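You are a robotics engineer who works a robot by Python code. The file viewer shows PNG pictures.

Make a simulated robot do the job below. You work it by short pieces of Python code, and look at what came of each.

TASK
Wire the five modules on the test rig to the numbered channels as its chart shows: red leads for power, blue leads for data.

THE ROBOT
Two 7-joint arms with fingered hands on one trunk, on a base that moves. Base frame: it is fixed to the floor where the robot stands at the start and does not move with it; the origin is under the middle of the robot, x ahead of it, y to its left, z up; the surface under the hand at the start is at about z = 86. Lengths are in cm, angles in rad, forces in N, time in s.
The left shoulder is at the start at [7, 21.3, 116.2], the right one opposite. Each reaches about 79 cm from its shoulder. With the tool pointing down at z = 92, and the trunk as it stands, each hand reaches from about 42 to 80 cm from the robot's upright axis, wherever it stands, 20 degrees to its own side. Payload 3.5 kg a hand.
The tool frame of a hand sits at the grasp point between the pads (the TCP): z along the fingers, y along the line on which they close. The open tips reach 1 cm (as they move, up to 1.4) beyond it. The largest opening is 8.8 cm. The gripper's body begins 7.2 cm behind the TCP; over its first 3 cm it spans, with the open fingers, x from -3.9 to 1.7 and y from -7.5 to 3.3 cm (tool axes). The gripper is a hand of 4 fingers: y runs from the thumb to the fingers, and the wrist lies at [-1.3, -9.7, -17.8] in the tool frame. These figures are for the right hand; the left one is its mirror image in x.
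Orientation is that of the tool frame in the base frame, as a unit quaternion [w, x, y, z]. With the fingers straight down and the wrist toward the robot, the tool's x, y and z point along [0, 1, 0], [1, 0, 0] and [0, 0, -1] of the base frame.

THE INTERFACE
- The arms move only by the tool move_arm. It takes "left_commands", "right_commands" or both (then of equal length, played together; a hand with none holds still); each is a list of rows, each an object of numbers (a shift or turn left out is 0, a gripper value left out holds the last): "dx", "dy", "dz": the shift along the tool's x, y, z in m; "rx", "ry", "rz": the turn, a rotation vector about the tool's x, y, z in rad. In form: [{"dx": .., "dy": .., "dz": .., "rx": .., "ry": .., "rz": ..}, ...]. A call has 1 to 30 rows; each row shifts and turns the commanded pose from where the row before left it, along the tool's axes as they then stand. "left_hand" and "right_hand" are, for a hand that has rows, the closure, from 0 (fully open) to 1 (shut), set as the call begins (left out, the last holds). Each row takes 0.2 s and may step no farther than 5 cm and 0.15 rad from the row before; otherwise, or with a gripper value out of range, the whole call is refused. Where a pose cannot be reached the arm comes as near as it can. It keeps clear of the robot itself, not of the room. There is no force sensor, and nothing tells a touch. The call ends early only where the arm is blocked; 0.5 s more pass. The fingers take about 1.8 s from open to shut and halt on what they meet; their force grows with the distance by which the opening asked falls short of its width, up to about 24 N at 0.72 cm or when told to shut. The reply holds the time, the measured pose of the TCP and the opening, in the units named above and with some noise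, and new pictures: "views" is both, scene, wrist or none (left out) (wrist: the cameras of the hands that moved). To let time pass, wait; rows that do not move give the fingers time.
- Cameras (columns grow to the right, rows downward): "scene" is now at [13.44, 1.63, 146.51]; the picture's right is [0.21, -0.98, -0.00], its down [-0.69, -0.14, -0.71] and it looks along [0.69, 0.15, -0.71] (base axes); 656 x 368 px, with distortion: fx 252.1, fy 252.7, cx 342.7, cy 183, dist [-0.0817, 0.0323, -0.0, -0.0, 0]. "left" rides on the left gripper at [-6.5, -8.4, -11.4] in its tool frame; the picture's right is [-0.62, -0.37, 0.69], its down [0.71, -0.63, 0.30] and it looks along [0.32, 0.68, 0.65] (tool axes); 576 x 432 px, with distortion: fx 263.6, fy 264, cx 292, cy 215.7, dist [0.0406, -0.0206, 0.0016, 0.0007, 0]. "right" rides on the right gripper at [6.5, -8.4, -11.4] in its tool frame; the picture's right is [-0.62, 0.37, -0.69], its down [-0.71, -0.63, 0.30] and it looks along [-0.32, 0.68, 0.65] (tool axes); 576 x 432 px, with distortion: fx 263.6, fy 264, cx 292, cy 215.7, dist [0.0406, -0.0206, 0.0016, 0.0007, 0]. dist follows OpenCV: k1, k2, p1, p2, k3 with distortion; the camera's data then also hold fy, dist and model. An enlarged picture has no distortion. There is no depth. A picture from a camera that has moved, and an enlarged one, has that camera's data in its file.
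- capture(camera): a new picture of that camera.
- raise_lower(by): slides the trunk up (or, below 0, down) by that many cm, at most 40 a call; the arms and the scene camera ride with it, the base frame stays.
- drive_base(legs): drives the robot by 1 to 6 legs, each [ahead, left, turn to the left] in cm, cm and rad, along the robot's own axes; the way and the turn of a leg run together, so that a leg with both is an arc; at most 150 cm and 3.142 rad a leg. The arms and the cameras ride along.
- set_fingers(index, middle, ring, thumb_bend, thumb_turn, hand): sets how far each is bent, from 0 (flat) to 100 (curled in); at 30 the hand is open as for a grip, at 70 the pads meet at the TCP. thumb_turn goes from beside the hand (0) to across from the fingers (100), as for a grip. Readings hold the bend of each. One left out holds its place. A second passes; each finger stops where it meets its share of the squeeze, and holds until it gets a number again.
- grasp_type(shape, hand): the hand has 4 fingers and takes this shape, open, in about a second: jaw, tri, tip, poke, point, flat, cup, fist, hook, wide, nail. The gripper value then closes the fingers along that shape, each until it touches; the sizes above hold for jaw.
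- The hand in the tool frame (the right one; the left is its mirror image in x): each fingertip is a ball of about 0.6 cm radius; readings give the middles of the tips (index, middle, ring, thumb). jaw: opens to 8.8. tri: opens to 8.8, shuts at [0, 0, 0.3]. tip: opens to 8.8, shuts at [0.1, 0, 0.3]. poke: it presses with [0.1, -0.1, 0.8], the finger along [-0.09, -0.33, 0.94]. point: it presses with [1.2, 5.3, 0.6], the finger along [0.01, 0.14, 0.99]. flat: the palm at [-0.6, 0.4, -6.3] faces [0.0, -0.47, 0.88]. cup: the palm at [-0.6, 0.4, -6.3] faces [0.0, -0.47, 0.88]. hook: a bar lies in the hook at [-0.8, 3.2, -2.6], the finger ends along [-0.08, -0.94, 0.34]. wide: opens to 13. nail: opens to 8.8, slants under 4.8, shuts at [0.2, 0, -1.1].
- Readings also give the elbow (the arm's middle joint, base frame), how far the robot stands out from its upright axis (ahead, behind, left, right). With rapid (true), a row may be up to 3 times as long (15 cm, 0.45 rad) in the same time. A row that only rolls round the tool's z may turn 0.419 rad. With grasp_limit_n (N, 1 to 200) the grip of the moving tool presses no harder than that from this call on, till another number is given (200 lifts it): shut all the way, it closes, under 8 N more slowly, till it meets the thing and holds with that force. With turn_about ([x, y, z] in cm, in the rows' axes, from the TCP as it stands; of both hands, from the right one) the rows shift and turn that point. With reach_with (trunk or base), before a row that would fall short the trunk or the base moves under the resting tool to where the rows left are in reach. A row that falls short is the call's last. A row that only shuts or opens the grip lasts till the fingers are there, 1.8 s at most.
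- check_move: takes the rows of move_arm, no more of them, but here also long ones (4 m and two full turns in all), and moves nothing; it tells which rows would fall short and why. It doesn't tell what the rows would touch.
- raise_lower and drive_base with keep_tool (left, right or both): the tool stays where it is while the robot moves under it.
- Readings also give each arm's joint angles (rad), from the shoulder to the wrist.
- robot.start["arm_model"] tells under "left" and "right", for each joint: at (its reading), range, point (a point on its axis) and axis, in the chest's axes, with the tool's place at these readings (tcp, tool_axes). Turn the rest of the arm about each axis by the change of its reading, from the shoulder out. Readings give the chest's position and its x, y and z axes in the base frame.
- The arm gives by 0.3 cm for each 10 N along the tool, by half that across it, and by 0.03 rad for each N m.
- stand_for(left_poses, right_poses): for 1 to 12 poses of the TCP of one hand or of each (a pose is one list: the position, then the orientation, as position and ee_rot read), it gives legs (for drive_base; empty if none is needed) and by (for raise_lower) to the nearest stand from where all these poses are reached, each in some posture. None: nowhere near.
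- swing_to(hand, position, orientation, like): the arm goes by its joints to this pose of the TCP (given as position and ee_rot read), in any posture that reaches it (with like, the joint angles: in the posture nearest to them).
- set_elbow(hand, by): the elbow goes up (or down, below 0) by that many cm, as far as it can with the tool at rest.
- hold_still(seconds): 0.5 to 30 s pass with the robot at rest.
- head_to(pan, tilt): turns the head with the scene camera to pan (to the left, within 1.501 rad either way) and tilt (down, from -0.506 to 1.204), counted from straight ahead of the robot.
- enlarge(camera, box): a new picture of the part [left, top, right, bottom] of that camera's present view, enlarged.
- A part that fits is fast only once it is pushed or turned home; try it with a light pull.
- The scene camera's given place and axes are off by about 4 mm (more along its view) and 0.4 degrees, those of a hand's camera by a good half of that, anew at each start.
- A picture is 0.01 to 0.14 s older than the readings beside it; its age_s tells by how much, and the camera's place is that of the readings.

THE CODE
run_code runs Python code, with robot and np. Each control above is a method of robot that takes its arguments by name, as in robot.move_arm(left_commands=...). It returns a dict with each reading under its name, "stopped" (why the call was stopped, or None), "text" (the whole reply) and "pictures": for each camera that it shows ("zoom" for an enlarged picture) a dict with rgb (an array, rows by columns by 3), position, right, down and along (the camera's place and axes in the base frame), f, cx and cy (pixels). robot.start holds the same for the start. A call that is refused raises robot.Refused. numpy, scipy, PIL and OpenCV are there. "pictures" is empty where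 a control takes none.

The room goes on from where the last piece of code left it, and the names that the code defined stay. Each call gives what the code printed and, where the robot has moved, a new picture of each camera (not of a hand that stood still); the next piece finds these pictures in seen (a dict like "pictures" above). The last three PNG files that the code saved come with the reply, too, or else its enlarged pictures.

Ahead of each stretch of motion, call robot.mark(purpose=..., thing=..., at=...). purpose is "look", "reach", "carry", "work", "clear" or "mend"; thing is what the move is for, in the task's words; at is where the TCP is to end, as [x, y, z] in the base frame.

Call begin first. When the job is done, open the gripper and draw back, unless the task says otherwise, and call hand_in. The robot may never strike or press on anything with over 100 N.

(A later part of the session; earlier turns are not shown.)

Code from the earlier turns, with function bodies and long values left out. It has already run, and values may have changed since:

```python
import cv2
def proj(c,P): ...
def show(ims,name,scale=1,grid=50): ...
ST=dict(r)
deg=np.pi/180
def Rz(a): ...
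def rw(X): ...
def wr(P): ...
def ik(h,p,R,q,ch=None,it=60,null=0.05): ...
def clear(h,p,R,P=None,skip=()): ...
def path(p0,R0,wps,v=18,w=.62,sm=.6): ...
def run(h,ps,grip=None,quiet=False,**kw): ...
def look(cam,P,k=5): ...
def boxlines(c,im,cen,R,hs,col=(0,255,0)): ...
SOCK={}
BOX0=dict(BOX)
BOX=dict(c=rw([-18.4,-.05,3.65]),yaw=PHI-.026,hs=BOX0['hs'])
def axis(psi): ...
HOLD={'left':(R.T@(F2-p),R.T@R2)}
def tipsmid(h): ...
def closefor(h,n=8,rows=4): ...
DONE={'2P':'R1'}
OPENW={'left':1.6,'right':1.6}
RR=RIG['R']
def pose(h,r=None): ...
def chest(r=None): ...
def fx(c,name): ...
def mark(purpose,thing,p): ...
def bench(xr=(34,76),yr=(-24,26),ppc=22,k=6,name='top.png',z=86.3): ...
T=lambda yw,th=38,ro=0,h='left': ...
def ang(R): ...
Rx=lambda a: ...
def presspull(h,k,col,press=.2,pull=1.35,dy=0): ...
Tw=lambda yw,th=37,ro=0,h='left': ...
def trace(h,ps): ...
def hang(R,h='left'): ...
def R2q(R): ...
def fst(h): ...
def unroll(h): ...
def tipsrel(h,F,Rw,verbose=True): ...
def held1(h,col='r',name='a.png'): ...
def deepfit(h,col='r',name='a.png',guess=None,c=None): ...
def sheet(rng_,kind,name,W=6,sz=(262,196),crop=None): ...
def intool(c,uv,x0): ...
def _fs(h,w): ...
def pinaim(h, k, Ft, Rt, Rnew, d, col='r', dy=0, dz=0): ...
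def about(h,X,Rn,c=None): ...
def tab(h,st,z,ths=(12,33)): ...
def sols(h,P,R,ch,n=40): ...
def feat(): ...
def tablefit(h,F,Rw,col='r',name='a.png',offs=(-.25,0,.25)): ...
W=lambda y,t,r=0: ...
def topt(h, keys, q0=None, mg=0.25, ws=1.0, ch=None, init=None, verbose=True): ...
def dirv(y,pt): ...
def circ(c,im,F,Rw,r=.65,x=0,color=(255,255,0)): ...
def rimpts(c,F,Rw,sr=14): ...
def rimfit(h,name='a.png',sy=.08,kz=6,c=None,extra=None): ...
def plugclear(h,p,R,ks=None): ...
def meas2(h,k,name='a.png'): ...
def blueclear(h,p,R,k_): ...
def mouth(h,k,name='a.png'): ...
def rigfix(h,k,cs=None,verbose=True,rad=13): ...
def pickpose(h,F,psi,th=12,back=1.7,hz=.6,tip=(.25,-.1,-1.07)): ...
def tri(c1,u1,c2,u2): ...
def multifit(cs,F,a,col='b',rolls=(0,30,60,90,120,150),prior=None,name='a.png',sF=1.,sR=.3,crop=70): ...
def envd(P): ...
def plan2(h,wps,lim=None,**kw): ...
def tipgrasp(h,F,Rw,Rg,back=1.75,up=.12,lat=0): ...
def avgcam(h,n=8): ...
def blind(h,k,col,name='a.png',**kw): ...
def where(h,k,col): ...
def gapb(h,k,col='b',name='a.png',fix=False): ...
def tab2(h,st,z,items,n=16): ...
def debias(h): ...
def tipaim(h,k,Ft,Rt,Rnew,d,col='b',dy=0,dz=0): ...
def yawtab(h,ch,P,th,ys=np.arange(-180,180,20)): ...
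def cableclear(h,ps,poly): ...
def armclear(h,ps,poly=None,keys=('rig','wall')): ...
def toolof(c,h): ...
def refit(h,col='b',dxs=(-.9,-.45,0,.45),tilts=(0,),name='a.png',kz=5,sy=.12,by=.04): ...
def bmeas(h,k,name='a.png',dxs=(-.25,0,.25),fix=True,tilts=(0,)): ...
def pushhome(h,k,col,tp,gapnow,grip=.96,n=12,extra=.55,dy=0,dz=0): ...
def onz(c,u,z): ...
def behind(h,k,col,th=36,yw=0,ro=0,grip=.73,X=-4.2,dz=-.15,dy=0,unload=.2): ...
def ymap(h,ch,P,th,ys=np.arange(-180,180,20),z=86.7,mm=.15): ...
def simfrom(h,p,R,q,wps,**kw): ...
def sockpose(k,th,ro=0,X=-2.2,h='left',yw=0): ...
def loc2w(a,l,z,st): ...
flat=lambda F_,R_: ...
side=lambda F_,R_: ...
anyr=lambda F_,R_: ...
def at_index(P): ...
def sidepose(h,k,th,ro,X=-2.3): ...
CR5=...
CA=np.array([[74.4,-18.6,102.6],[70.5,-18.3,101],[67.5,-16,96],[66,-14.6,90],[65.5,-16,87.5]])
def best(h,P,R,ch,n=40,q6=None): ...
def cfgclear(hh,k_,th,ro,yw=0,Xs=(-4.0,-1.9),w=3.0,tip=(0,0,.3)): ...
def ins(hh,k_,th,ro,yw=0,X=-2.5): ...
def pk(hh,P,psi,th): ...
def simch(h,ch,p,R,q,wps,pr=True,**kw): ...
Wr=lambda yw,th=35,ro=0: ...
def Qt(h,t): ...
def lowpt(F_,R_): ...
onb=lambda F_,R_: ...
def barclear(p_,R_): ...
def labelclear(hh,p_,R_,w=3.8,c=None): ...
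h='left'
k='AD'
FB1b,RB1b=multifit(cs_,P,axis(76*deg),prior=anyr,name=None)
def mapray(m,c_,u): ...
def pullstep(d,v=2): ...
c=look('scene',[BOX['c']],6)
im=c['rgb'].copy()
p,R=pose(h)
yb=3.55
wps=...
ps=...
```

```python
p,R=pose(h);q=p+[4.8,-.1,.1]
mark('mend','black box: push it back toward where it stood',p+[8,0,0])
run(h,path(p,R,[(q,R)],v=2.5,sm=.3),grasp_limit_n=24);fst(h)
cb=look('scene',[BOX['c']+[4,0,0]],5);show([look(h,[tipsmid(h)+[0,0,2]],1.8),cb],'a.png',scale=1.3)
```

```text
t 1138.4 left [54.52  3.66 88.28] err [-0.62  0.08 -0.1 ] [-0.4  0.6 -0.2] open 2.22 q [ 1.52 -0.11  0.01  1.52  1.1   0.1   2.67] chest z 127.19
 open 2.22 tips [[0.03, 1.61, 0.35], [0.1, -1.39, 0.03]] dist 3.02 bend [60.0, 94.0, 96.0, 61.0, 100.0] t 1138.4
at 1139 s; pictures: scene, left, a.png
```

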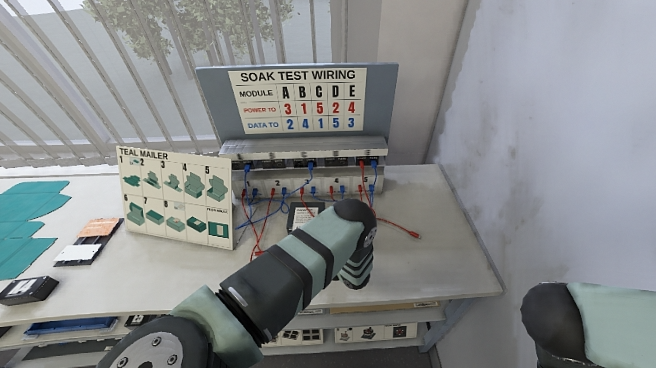

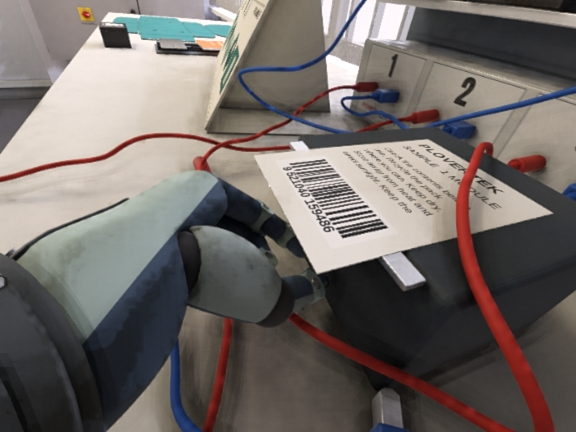

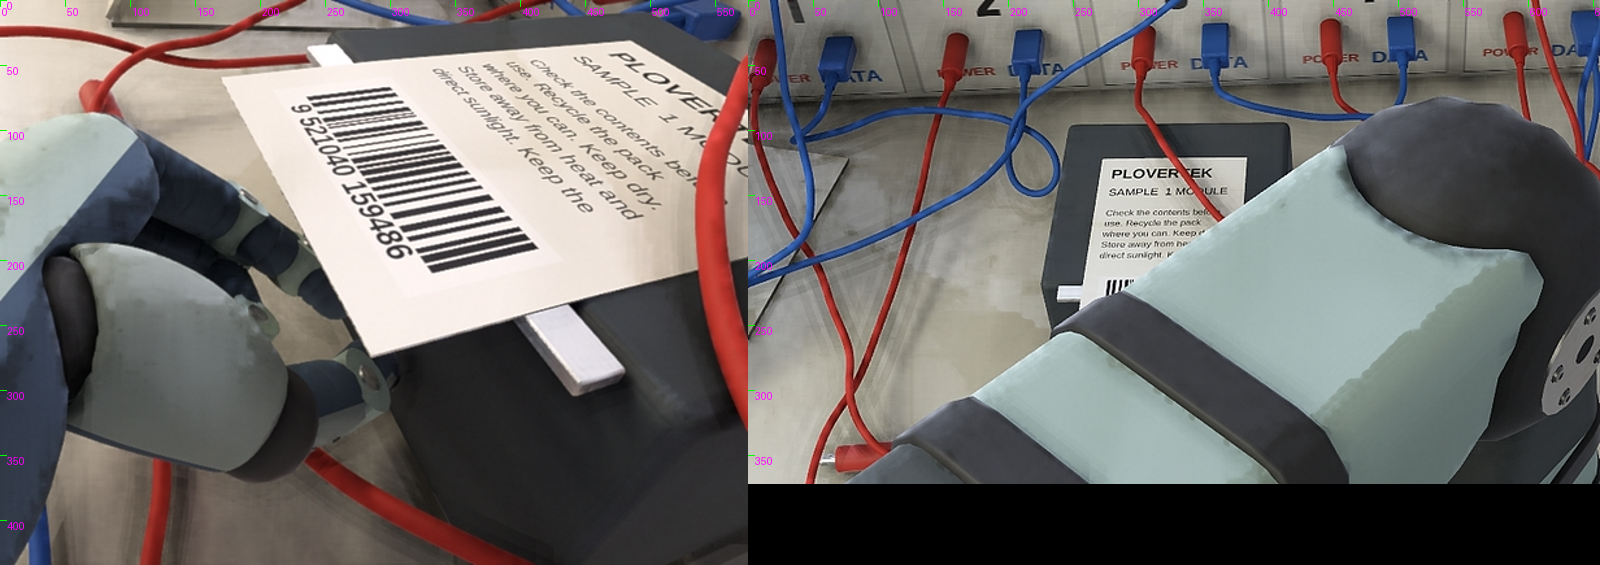

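```python
def boxfrom(c_,uL,uR):
    a,b=onz(c_,uL,93.55),onz(c_,uR,93.55);e=(a-b)/np.linalg.norm(a-b);yaw=np.arctan2(-e[0],e[1]);return (a+b)/2,yaw,np.linalg.norm(a-b)
m0,y0,w0=boxfrom(c,(255,105.5),(393,100.5));m1,y1,w1=boxfrom(cb,(271.5,121.5),(383.5,120));print(m0,y0,w0,m1,y1,w1)
OFFL=Rz(-y0)@(BOX['c']-m0);cen=m1+Rz(y1)@OFFL;print(OFFL,cen,np.linalg.norm((cen-BOX0['c'])[:2]),(y1-y0)/deg,wr(cen),wr(BOX0['c']))
cl_=fx(robot.capture(camera='left')['pictures']['left'],'left');print(onz(cl_,(254,155),93.6),onz(cl_,(318,274),93.6))
```

```text
[60.01   4.264 93.55 ] 0.09454595463075435 7.652115171366869 [63.582  4.232 93.55 ] 0.06651885876304947 7.680130596527466
[-2.891 -0.191 -3.7  ] [60.71   3.848 89.85 ] 7.390229209079516 -1.6058343052280395 [-15.193  -0.41    3.76 ] [-7.851 -1.255  3.76 ]
[51.809  7.097 93.6  ] [52.271 -0.469 93.6  ]
at 1139 s; pictures: none, as the robot has not moved
```

```python
BOX['c']=cen.copy();BOX['yaw']=float(y1)-.01
p,R=pose(h);q=p+[3.5,-.25,.05]
run(h,path(p,R,[(q,R)],v=2.2,sm=.3));fst(h)
cb=look('scene',[BOX['c']+[3.5,0,3]],6);show([look(h,[tipsmid(h)+[4,0,2]],1.5),cb],'a.png',scale=1.3)
cl_=fx(robot.capture(camera='left')['pictures']['left'],'left');print(onz(cl_,(254,155),93.6),onz(cl_,(318,274),93.6))
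```

```text
t 1141.1 left [57.82  3.17 88.36] err [-0.2  -0.24  0.03] [ 0.1 -0.   0.2] open 2.23 q [ 1.51 -0.09 -0.03  1.38  1.05  0.06  2.55] chest z 127.2
 open 2.23 tips [[0.05, 1.81, 0.45], [-0.01, -2.1, 0.34]] dist 3.91 bend [58.0, 93.0, 95.0, 59.0, 100.0] t 1141.1
[55.272  6.528 93.6  ] [55.69  -1.082 93.6  ]
at 1141 s; pictures: scene, left, a.png
```

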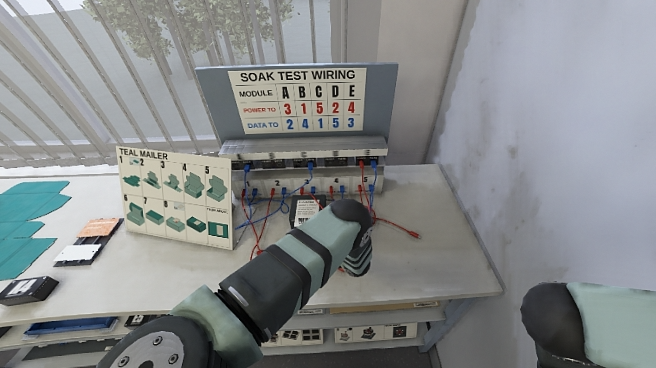

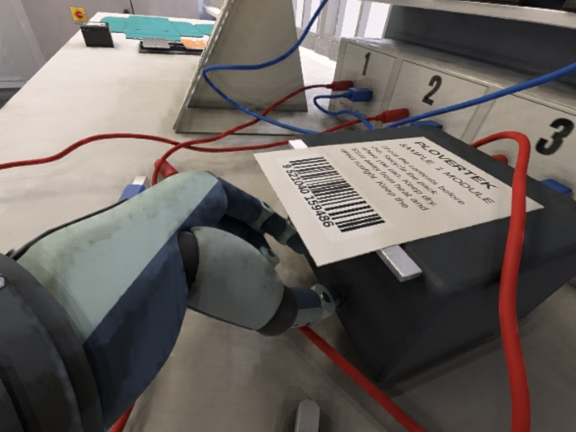

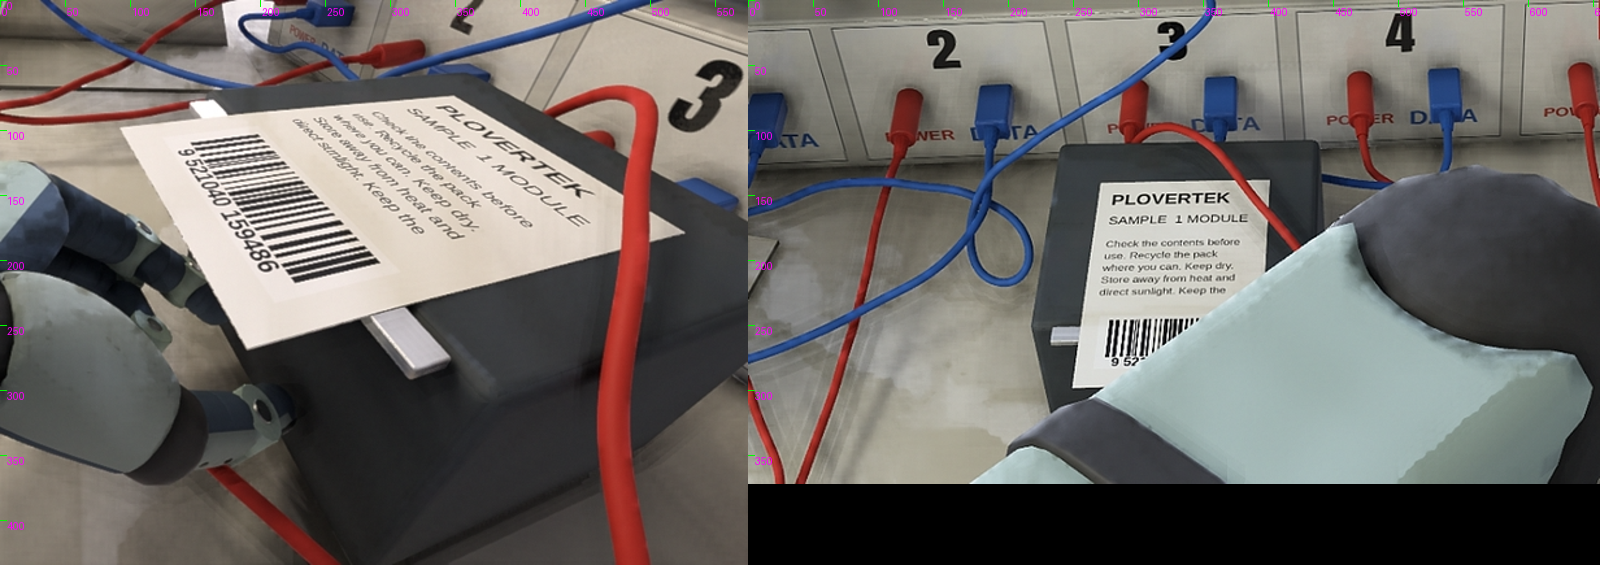

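```python
m2,y2,w2=boxfrom(cb,(271,140),(402,139));cen=m2+Rz(y2)@OFFL;print(w2,cen,np.linalg.norm((cen-BOX0['c'])[:2]),(y2-BOX0['yaw'])/deg,wr(cen),wr(BOX0['c']))
BOX['c']=cen.copy();BOX['yaw']=float(y2)-.01
print(robot.start['pictures'].keys());s0=fx(robot.start['pictures']['scene'],'scene');im=s0['rgb'].copy();u=proj(s0,np.array([BOX0['c']]))[0].astype(int)
I=cv2.resize(im[u[1]-35:u[1]+35,u[0]-45:u[0]+45],None,fx=10,fy=10,interpolation=cv2.INTER_CUBIC)
for cc,col in ((BOX0['c'],(0,255,0)),(cen,(255,255,0))):
    yaw=BOX0['yaw'] if col[0]==0 else BOX['yaw'];V=np.array([[-1,-1,1],[-1,1,1],[1,1,1],[1,-1,1]])*BOX['hs'];uu=(proj(s0,cc+V@Rz(yaw).T)-[u[0]-45,u[1]-35]+.5)*10;cv2.polylines(I,[uu.astype(np.int32)],True,col,1)
show([I],'a.png',grid=0)
```

```text
7.673059903809459 [64.171  3.619 89.85 ] 3.9315622741988676 -2.508939465925978 [-11.774  -0.988   3.76 ] [-7.851 -1.255  3.76 ]
dict_keys(['scene', 'right', 'left'])
at 1141 s; pictures: a.png
```

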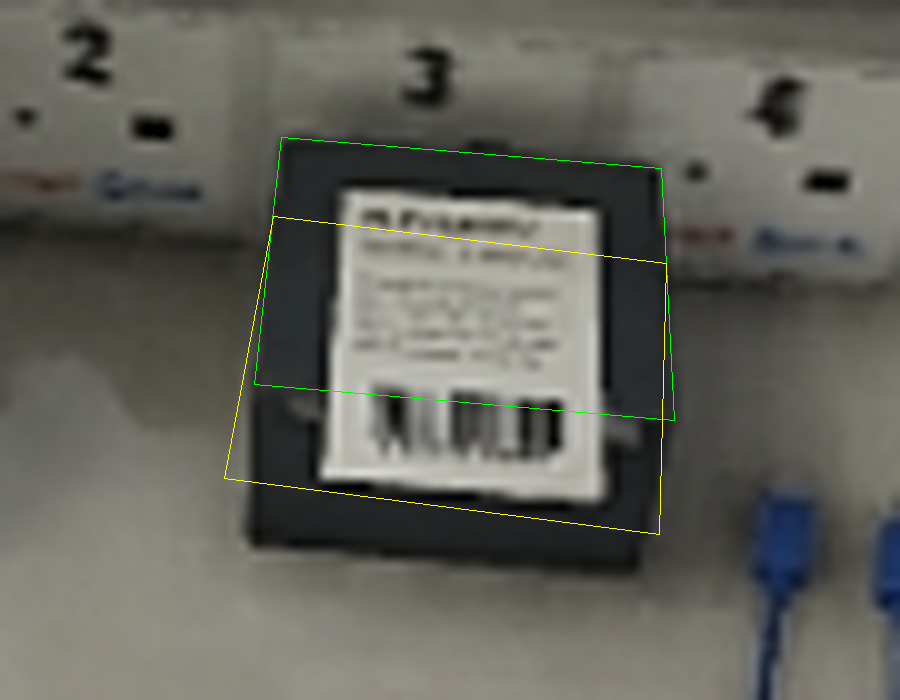

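```python
k='DD';p,R=pose(h);OPENW[h]=3.2
Rg=Tw(76,38);qg=FB1b-axis(76*deg)*1.85-Rg@np.array([0,-.05,.33]);qg[2]=87.0+.26
print(clear(h,qg,Rg))
wps=[(p+[-4.5,0,.4],Tw(4.3,52),7),((50,4.5,93),Tw(15,42),10),(qg+[0,-.5,5.5],Rg,10)]
ps=plan2(h,wps,v=12);trace(h,ps)
q=np.array(ST[h+'_joint angles'])
for p_,R_ in ps: q,e,P=ik(h,p_,R_,q,it=25,null=.1)
_=simch(h,chest(),qg,Rg,q,[(qg+[-1,-1,5],Rg),((45,4,98),Tw(50,38,-15)),((50,-8,102),Tw(15,38,-50)),((63,-9,103),Tw(6,40,-85)),ins(h,'DD',40,-90,X=-4),ins(h,'DD',40,-90,X=-2)])
print([cfgclear('left','DD',th,-90) for th in (35,42,50)])
```

```text
{'rig': (17.0, 36), 'board': (15.5, 40), 'table': (0.8, 46), 'wall': (50.0, 0), 'box': (1.2, 22)}
sim rows 18 err 0.00 margin 0.25 q [ 1.64  0.2   0.07  1.11  1.21 -1.01  2.55] elbow [ 38.  -3. 126.] {'rig': (17.0, 36, 17), 'board': (16.2, 43, 17), 'table': (1.0, 46, 0), 'wall': (39.8, 49, 9), 'box': (1.1, 35, 0)} 
check: every row is in reach 
0.34/1 0.35/4 0.32/4 0.29/4 0.27/4 0.27/4 0.27/4 0.28/4 0.28/4 0.27/4 0.27/4 0.27/4 0.26/4 0.26/4 0.25/4 0.25/4 0.25/4 0.25/4
0.31/4 0.27/4 0.22/4 0.23/4 0.23/6 0.16/6 0.11/6 0.09/6 0.09/6 0.10/6 0.13/6 0.17/6 0.23/6 0.33/6 0.40/3 0.46/3 0.53/3 0.63/3 0.75/3 0.90/3 1.09/3 1.09/6 1.07/3 1.05/3 [ 1.69  0.87  0.73  1.08 -0.03 -0.19  1.93] {'rig': 2.0, 'board': 15.6, 'table': 1.1, 'wall': 40.6, 'box': 1.3}
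[({'DP': 0.7}, {'rig': 1.8}), ({}, {'rig': 2.0}), ({}, {'rig': 2.1})]
at 1141 s; pictures: scene
```

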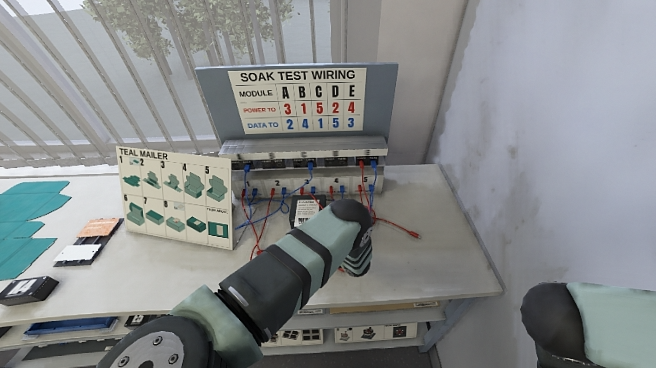

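```python
if plan2.ok:
    mark('clear','black box',wps[0][0]);run(h,ps[:5],grip=.77,grasp_limit_n=10,quiet=True)
    mark('reach','blue lead from channel 5: second plug, for module D DATA',qg);run(h,ps[5:]+[ps[-1]]);fst(h)
    cs_=[look(h,[FB1b-axis(76*deg)*1.2],4)]
    FB1b,RB1b=multifit(cs_,FB1b,axis(76*deg),prior=anyr,name='a.png')
    cs=bench((36,80),(-26,34),ppc=16,name='top.png')
```

```text
t 1145.6 left [47.59 11.5  92.67] err [ 0.15  0.09 -0.09] [0.1 0.3 0.1] open 2.19 q [ 1.65  0.21  0.09  1.14  1.21 -0.99  2.57] chest z 127.37
 open 2.19 tips [[0.04, 1.63, 0.32], [-0.03, -1.64, 0.26]] dist 3.27 bend [60.0, 93.0, 95.0, 60.0, 100.0] t 1145.6
  83 [47.99 14.03 86.92] yaw 77 pitch 7 roll 87
  81 [47.99 14.03 86.92] yaw 77 pitch 7 roll 87
  70 [48.01 14.05 87.04] yaw 75 pitch 11 roll -38
at 1146 s; pictures: scene, left, a.png, top.png
```

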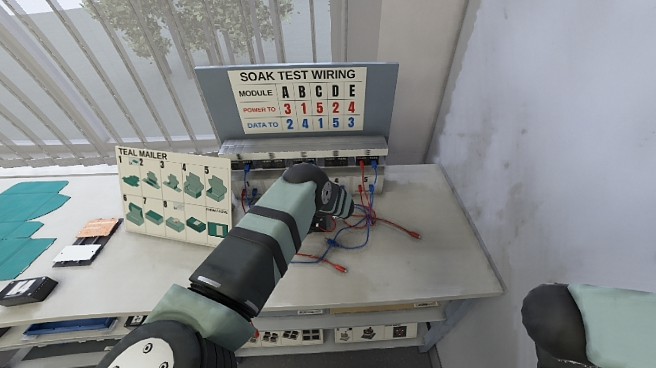

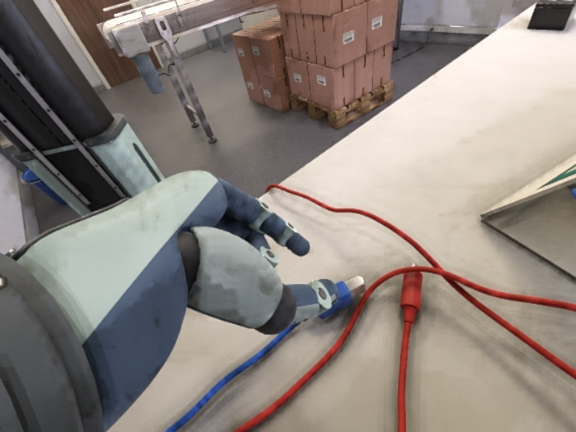

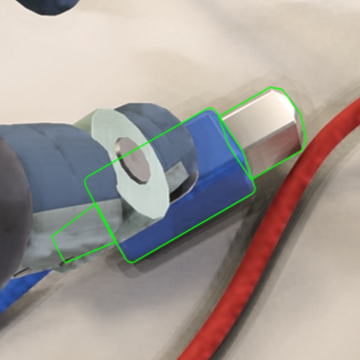

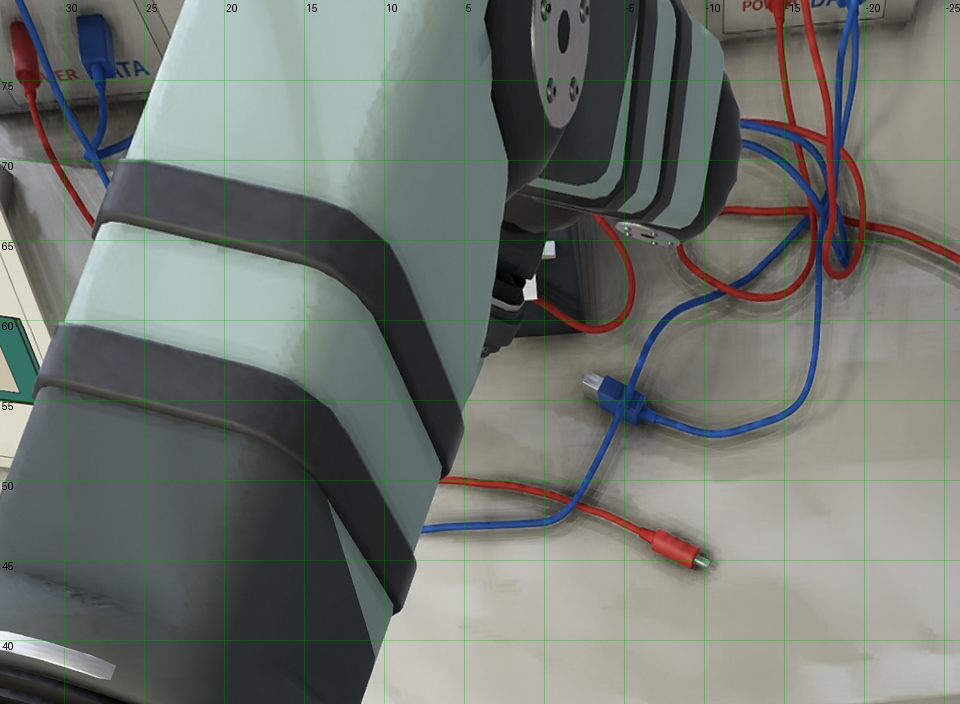

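```python
Rg=Tw(77,41);ft=np.array([0,0,.3]);Pg=FB1b-RB1b[:,0]*1.9;Pg[2]=86.9;qg=Pg-Rg@ft+Rg[:,1]*.05
OPENW[h]=2.7
ps=plan2(h,[(qg+[0,0,1.6],Rg,6),(qg,Rg,2.5)],lim=dict(table=-.1));trace(h,ps)
if plan2.ok:
    run(h,ps+[ps[-1]],grip=.805);fst(h)
    cs_=[look(h,[FB1b-axis(76*deg)*1.2],4)]
    FB1b,RB1b=multifit(cs_,FB1b,RB1b[:,0],rolls=(80,90,100),prior=onb,name='a.png')
    Rs=RB1b@Rx(-np.sign(RB1b[2,1])*90*deg);tipsrel(h,FB1b,Rs if Rs[2,2]>0 else Rs@Rx(np.pi))
```

```text
sim rows 10 err 0.00 margin 0.26 q [ 1.37  0.13 -0.01  0.8   1.21 -1.12  2.55] elbow [ 37.  -3. 119.] {'rig': (16.9, 36, 0), 'board': (15.4, 40, 7), 'table': (0.5, 46, 8), 'wall': (44.0, 49, 0), 'box': (1.0, 22, 7)} 
check: every row is in reach 
0.26/4 0.27/4 0.27/4 0.27/4 0.27/4 0.27/4 0.27/4 0.27/4 0.26/4 0.26/4
t 1148.8 left [47.36 11.94 87.06] err [-0.12 -0.07 -0.07] [-0.4 -0.1 -0. ] open 1.68 q [ 1.41  0.14 -0.    0.87  1.16 -1.1   2.61] chest z 127.37
 open 1.68 tips [[0.05, 1.41, 0.34], [0.07, -1.49, 0.21]] dist 2.90 bend [62.0, 93.0, 95.0, 62.0, 100.0] t 1148.8
  117 [48.02 13.99 87.14] yaw 76 pitch 7 roll 86
  116 [48.02 13.99 87.15] yaw 76 pitch 7 roll 86
  115 [48.01 14.   87.13] yaw 76 pitch 7 roll 86
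 tips vs plug [[-2.03, 1.56, -0.13], [-2.05, -1.35, -0.04]] mid [-2.04  0.11 -0.08]
at 1149 s; pictures: scene, left, a.png
```

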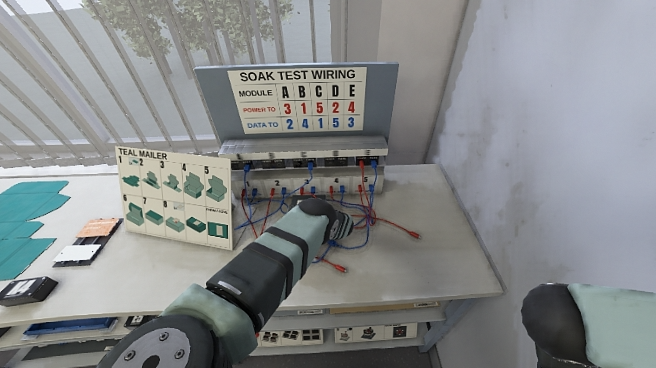

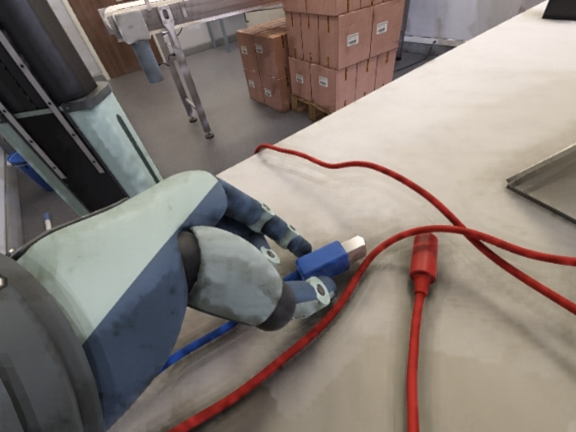

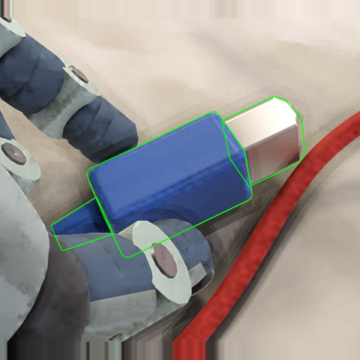

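```python
p,R=pose(h);q=p+axis(77*deg)*.12+[0,0,.06]
run(h,[(q,R)],quiet=True);closefor(h,10,5);fst(h)
p,R=pose(h);Q=R.T@RB1b
HOLD[h]=(R.T@(FB1b-p),Q);refit(h,'b',dxs=(-.2,0,.2));f,Q=HOLD[h]
Ri=T(0,35,-90)
if (RR.T@Ri@Q)[2,2]<0: Q=Q@Rx(np.pi);HOLD[h]=(f,Q)
print(ang(Ri@Q))
```

```text
t 1151.2 open 0.9 [-0.07  1.01  0.35 -0.01 -1.01  0.2 ]
 open 0.9 tips [[-0.07, 1.01, 0.35], [-0.01, -1.01, 0.2]] dist 2.03 bend [66.0, 100.0, 100.0, 66.0, 100.0] t 1151.2
 refit [133, 132, 130] [-1.46 -0.19  1.28] tilt 32.1 yaw -4.2 yaw 67.0 pitch 9.1 roll 86.9 [[-1.76, 0.13, -1.06], [-1.74, 0.07, 0.96]]
yaw 2.9 pitch 4.2 roll -4.2
at 1151 s; pictures: scene, left, a.png
```

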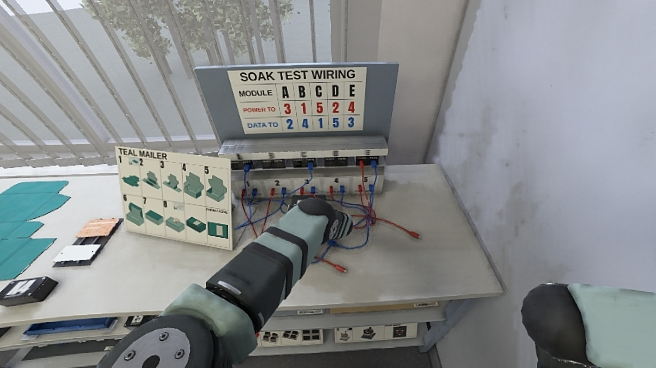

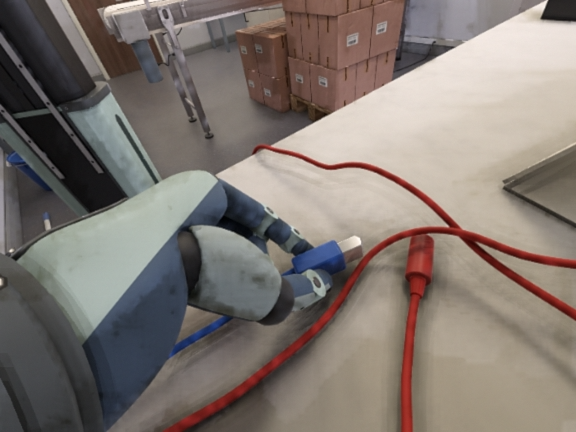

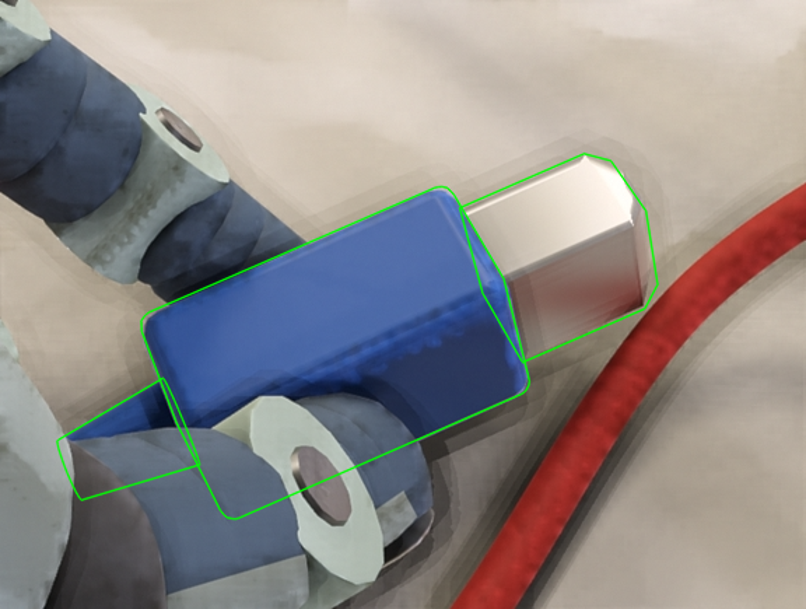

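```python
p,R=pose(h);OPENW[h]=2.0
Ri=RR@Q.T;print(hang(RR.T@Ri,h));qi=rw(SOCK[k]+[-3.4,0,.1])-Ri@f
for mid in ([((47,5,97),Tw(58,34,0)),((52,-7,101),Tw(22,33,-25)),((62,-11,103),Tw(5,32,-70))],[((47,5,97),Tw(55,32,10)),((53,-8,102),Tw(12,30,-10)),((62,-11,103),Tw(3,32,-65))]):
    wps=[(p+[-.5,-.5,4],R,6)]+mid+[(qi,Ri,8)]
    ps=plan2(h,wps,v=14,w=.6);trace(h,ps);print(cableclear(h,ps,CR5),cableclear(h,ps,CA),[plugclear(h,*t) for t in ps[-6::2]])
```

```text
yaw 45 th -13 roll -84
sim rows 30 err 0.00 margin 0.21 q [ 1.79  0.91  0.69  1.18  0.07 -0.31  1.83] elbow [ 38.  17. 129.] {'rig': (4.5, 36, 29), 'board': (15.4, 40, 0), 'table': (0.7, 46, 0), 'wall': (37.0, 49, 11), 'box': (1.0, 22, 0)} 
check: every row is in reach 
0.29/4 0.27/4 0.24/4 0.22/4 0.21/4 0.22/4 0.24/4 0.26/4 0.29/4 0.33/4 0.36/4 0.38/4 0.41/4 0.44/4 0.48/4 0.53/6 0.60/6 0.68/3 0.69/3 0.71/3 0.75/3 0.80/3 0.87/3 0.93/0 0.97/0 1.02/0 1.08/0 1.13/0 1.16/3 1.15/3
(7.4, 43, 25) (8.9, 46, 25) [{}, {}, {}]
sim rows 32 err 0.00 margin 0.21 q [ 1.8   0.9   0.66  1.18  0.05 -0.31  1.85] elbow [ 38.  16. 130.] {'rig': (4.5, 36, 31), 'board': (15.4, 40, 0), 'table': (0.7, 46, 0), 'wall': (33.7, 49, 13), 'box': (1.0, 22, 0)} 
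check: every row is in reach 
0.29/4 0.26/4 0.24/4 0.22/4 0.21/4 0.22/4 0.24/4 0.27/4 0.29/4 0.32/4 0.33/1 0.33/1 0.33/1 0.34/1 0.35/1 0.40/1 0.49/1 0.59/1 0.65/4 0.73/4 0.75/0 0.76/0 0.78/0 0.81/0 0.85/0 0.89/0 0.94/0 0.99/0 1.05/0 1.12/0 1.15/6 1.15/3
(7.3, 43, 27) (9.0, 46, 28) [{}, {}, {}]
at 1151 s; pictures: scene
```

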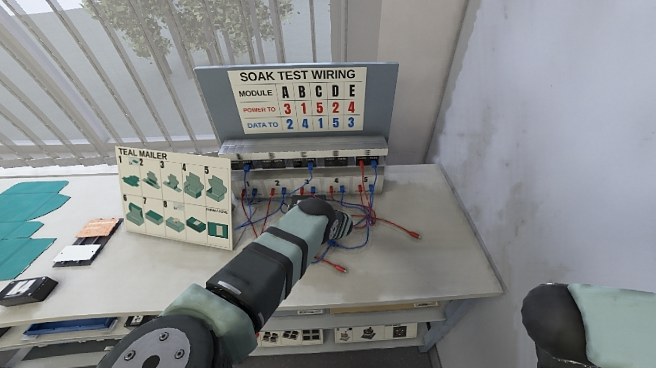

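```python
wps=[(p+[-.5,-.5,4],R,6),((47,5,97),Tw(58,34,0)),((52,-7,101),Tw(22,33,-25)),((62,-11,103),Tw(5,32,-70)),(qi,Ri,8)]
ps=plan2(h,wps,v=14,w=.6)
if plan2.ok:
    mark('carry','blue lead from channel 5: plug to module D DATA',qi)
    run(h,ps+[ps[-1]],grip=1.0,grasp_limit_n=13);fst(h)
    Ft,Rt=bmeas(h,k,tilts=(-20,0,20));cs=bench((36,80),(-26,34),ppc=16,name='top.png')
```

```text
sim rows 30 err 0.00 margin 0.21 q [ 1.79  0.91  0.69  1.18  0.07 -0.31  1.83] elbow [ 38.  17. 129.] {'rig': (4.5, 36, 29), 'board': (15.4, 40, 0), 'table': (0.7, 46, 0), 'wall': (37.0, 49, 11), 'box': (1.0, 22, 0)} 
check: every row is in reach 
t 1159.8 left [ 71.78  -7.62 102.74] err [ 0.   -0.15  0.07] [0.1 0.2 0.3] open 0.75 q [ 1.89  0.84  0.45  1.21 -0.1  -0.3   1.98] chest z 127.14
 open 0.75 tips [[-0.14, 0.87, 0.33], [-0.15, -1.14, 0.18]] dist 2.02 bend [66.0, 100.0, 100.0, 66.0, 100.0] t 1159.8
 rigfix n 9 shift(rig) [-0.053 -0.034 -0.15 ] rot [ 0.066  0.019 -0.081] resid [0.   0.   0.   0.03 0.03 0.   0.   0.   0.  ]
 refit [141, 141, 140, 139] [-1.5  -0.15  1.28] tilt 29.8 yaw -2.2 yaw 2.5 pitch -1.4 roll -0.2 [[-1.69, 0.23, -0.94], [-1.68, 0.2, 1.08]]
 front [-3.35 -0.06  0.1 ] tip [-2.06 -0.    0.07] yaw 2.4 pitch -1.4 roll -0.2 hand yaw 41 th -9 roll -84
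at 1160 s; pictures: scene, left, a.png, top.png
```

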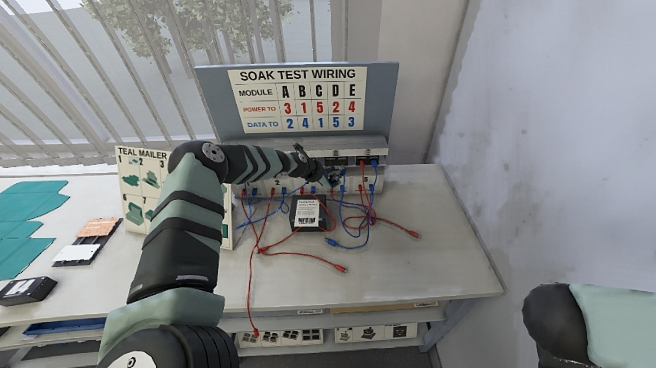

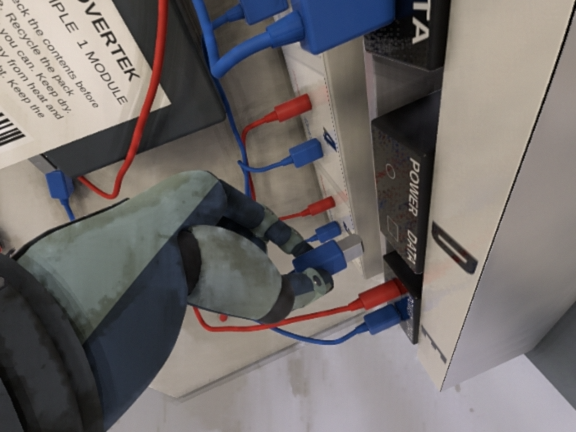

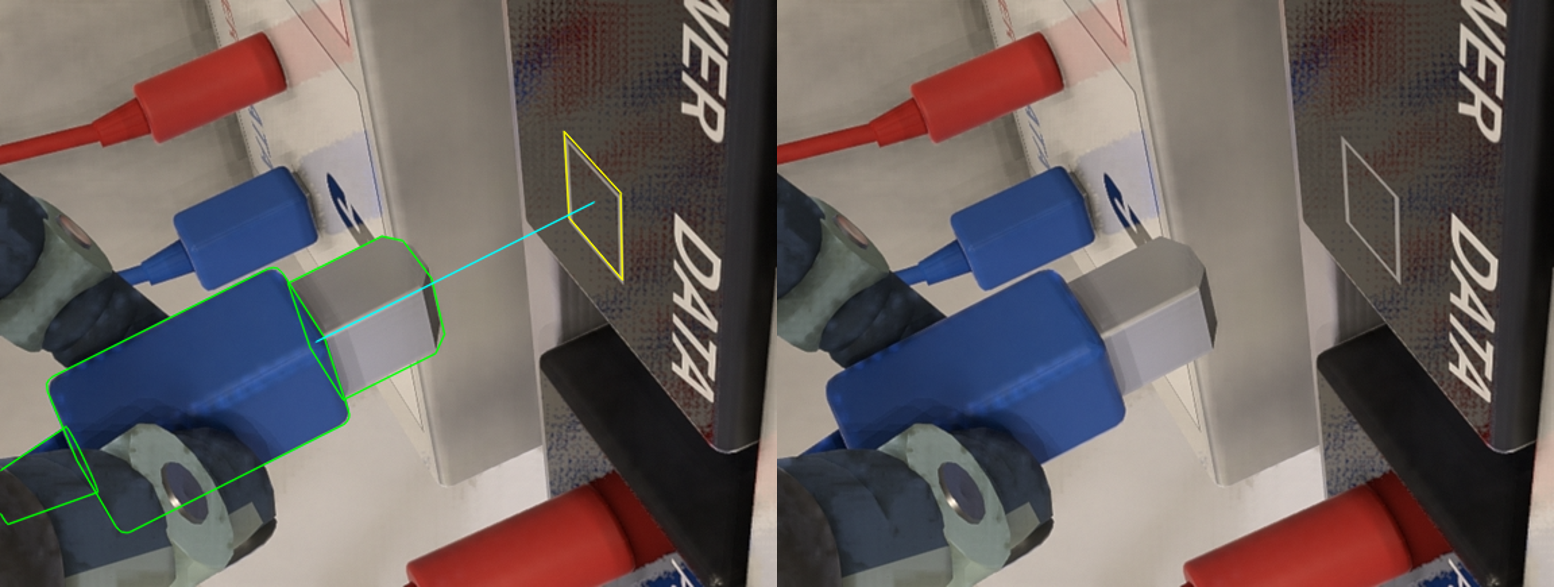

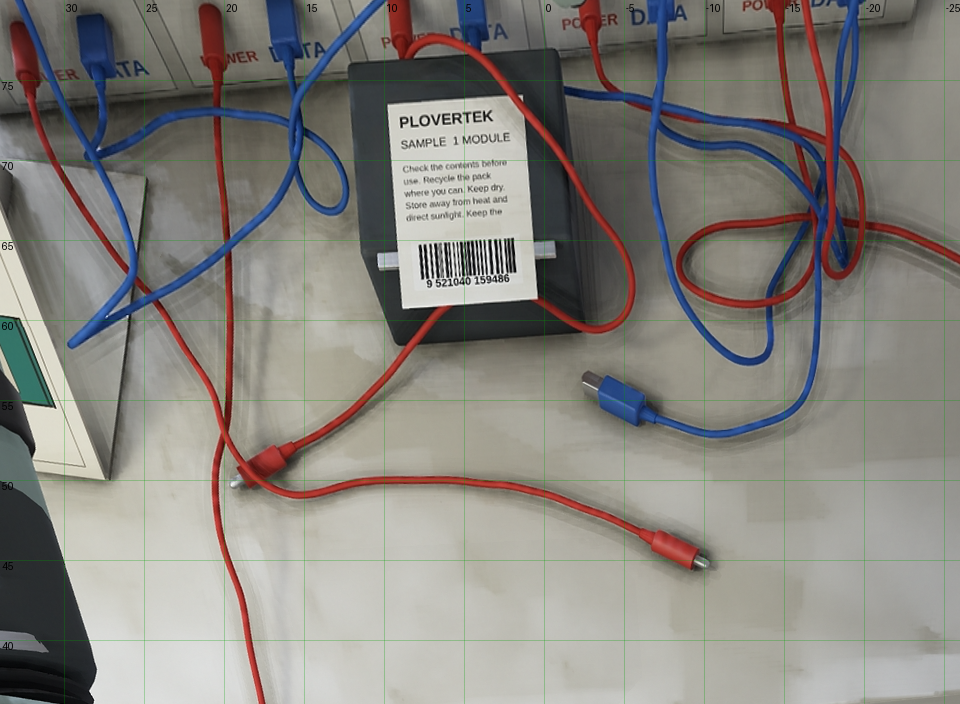

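```python
p,R=pose(h);Rn=RR@Rt.T@R;q=tipaim(h,k,Ft,Rt,Rn,.25)
ps=plan2(h,[(q,Rn)],v=2.5,sm=.3);print(plugclear(h,q,Rn))
show([look(h,[rw(SOCK[k_]+[-1,0,0])],7) for k_ in ('4D','4P','5P')],'b.png',scale=.9,grid=0)
if plan2.ok:
    mark('work','blue plug into module D DATA',q)
    run(h,ps+[ps[-1]]);fst(h);Ft,Rt=bmeas(h,k)
```

```text
sim rows 6 err 0.00 margin 1.00 q [ 1.77  0.83  0.57  1.03 -0.08 -0.41  1.91] elbow [ 39.  15. 129.] {'rig': (3.1, 36, 5), 'board': (14.5, 49, 5), 'table': (13.0, 41, 4), 'wall': (46.5, 43, 0), 'box': (6.3, 41, 2)} 
check: every row is in reach 
{}
t 1161.5 left [ 73.61  -7.25 102.55] err [ 0.03  0.05 -0.04] [ 0.1 -0.2 -0.2] open 0.75 q [ 1.8   0.82  0.48  1.05 -0.15 -0.39  1.97] chest z 127.14
 open 0.75 tips [[-0.14, 0.87, 0.33], [-0.15, -1.14, 0.18]] dist 2.02 bend [66.0, 100.0, 100.0, 66.0, 100.0] t 1161.5
 rigfix n 5 shift(rig) [-0.045 -0.187  0.043] rot [ 0.009  0.004 -0.013] resid [0. 0. 0. 0. 0.]
 refit [131, 130, 130] [-1.52 -0.13  1.29] tilt 29.3 yaw -1.7 yaw 0.7 pitch -0.4 roll -0.7 [[-1.7, 0.24, -0.93], [-1.71, 0.2, 1.08]]
 front [-1.53 -0.03 -0.01] tip [-0.23 -0.02 -0.02] yaw 0.7 pitch -0.4 roll -0.6 hand yaw 26 th 4 roll -85
at 1162 s; pictures: scene, left, b.png, a.png
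```

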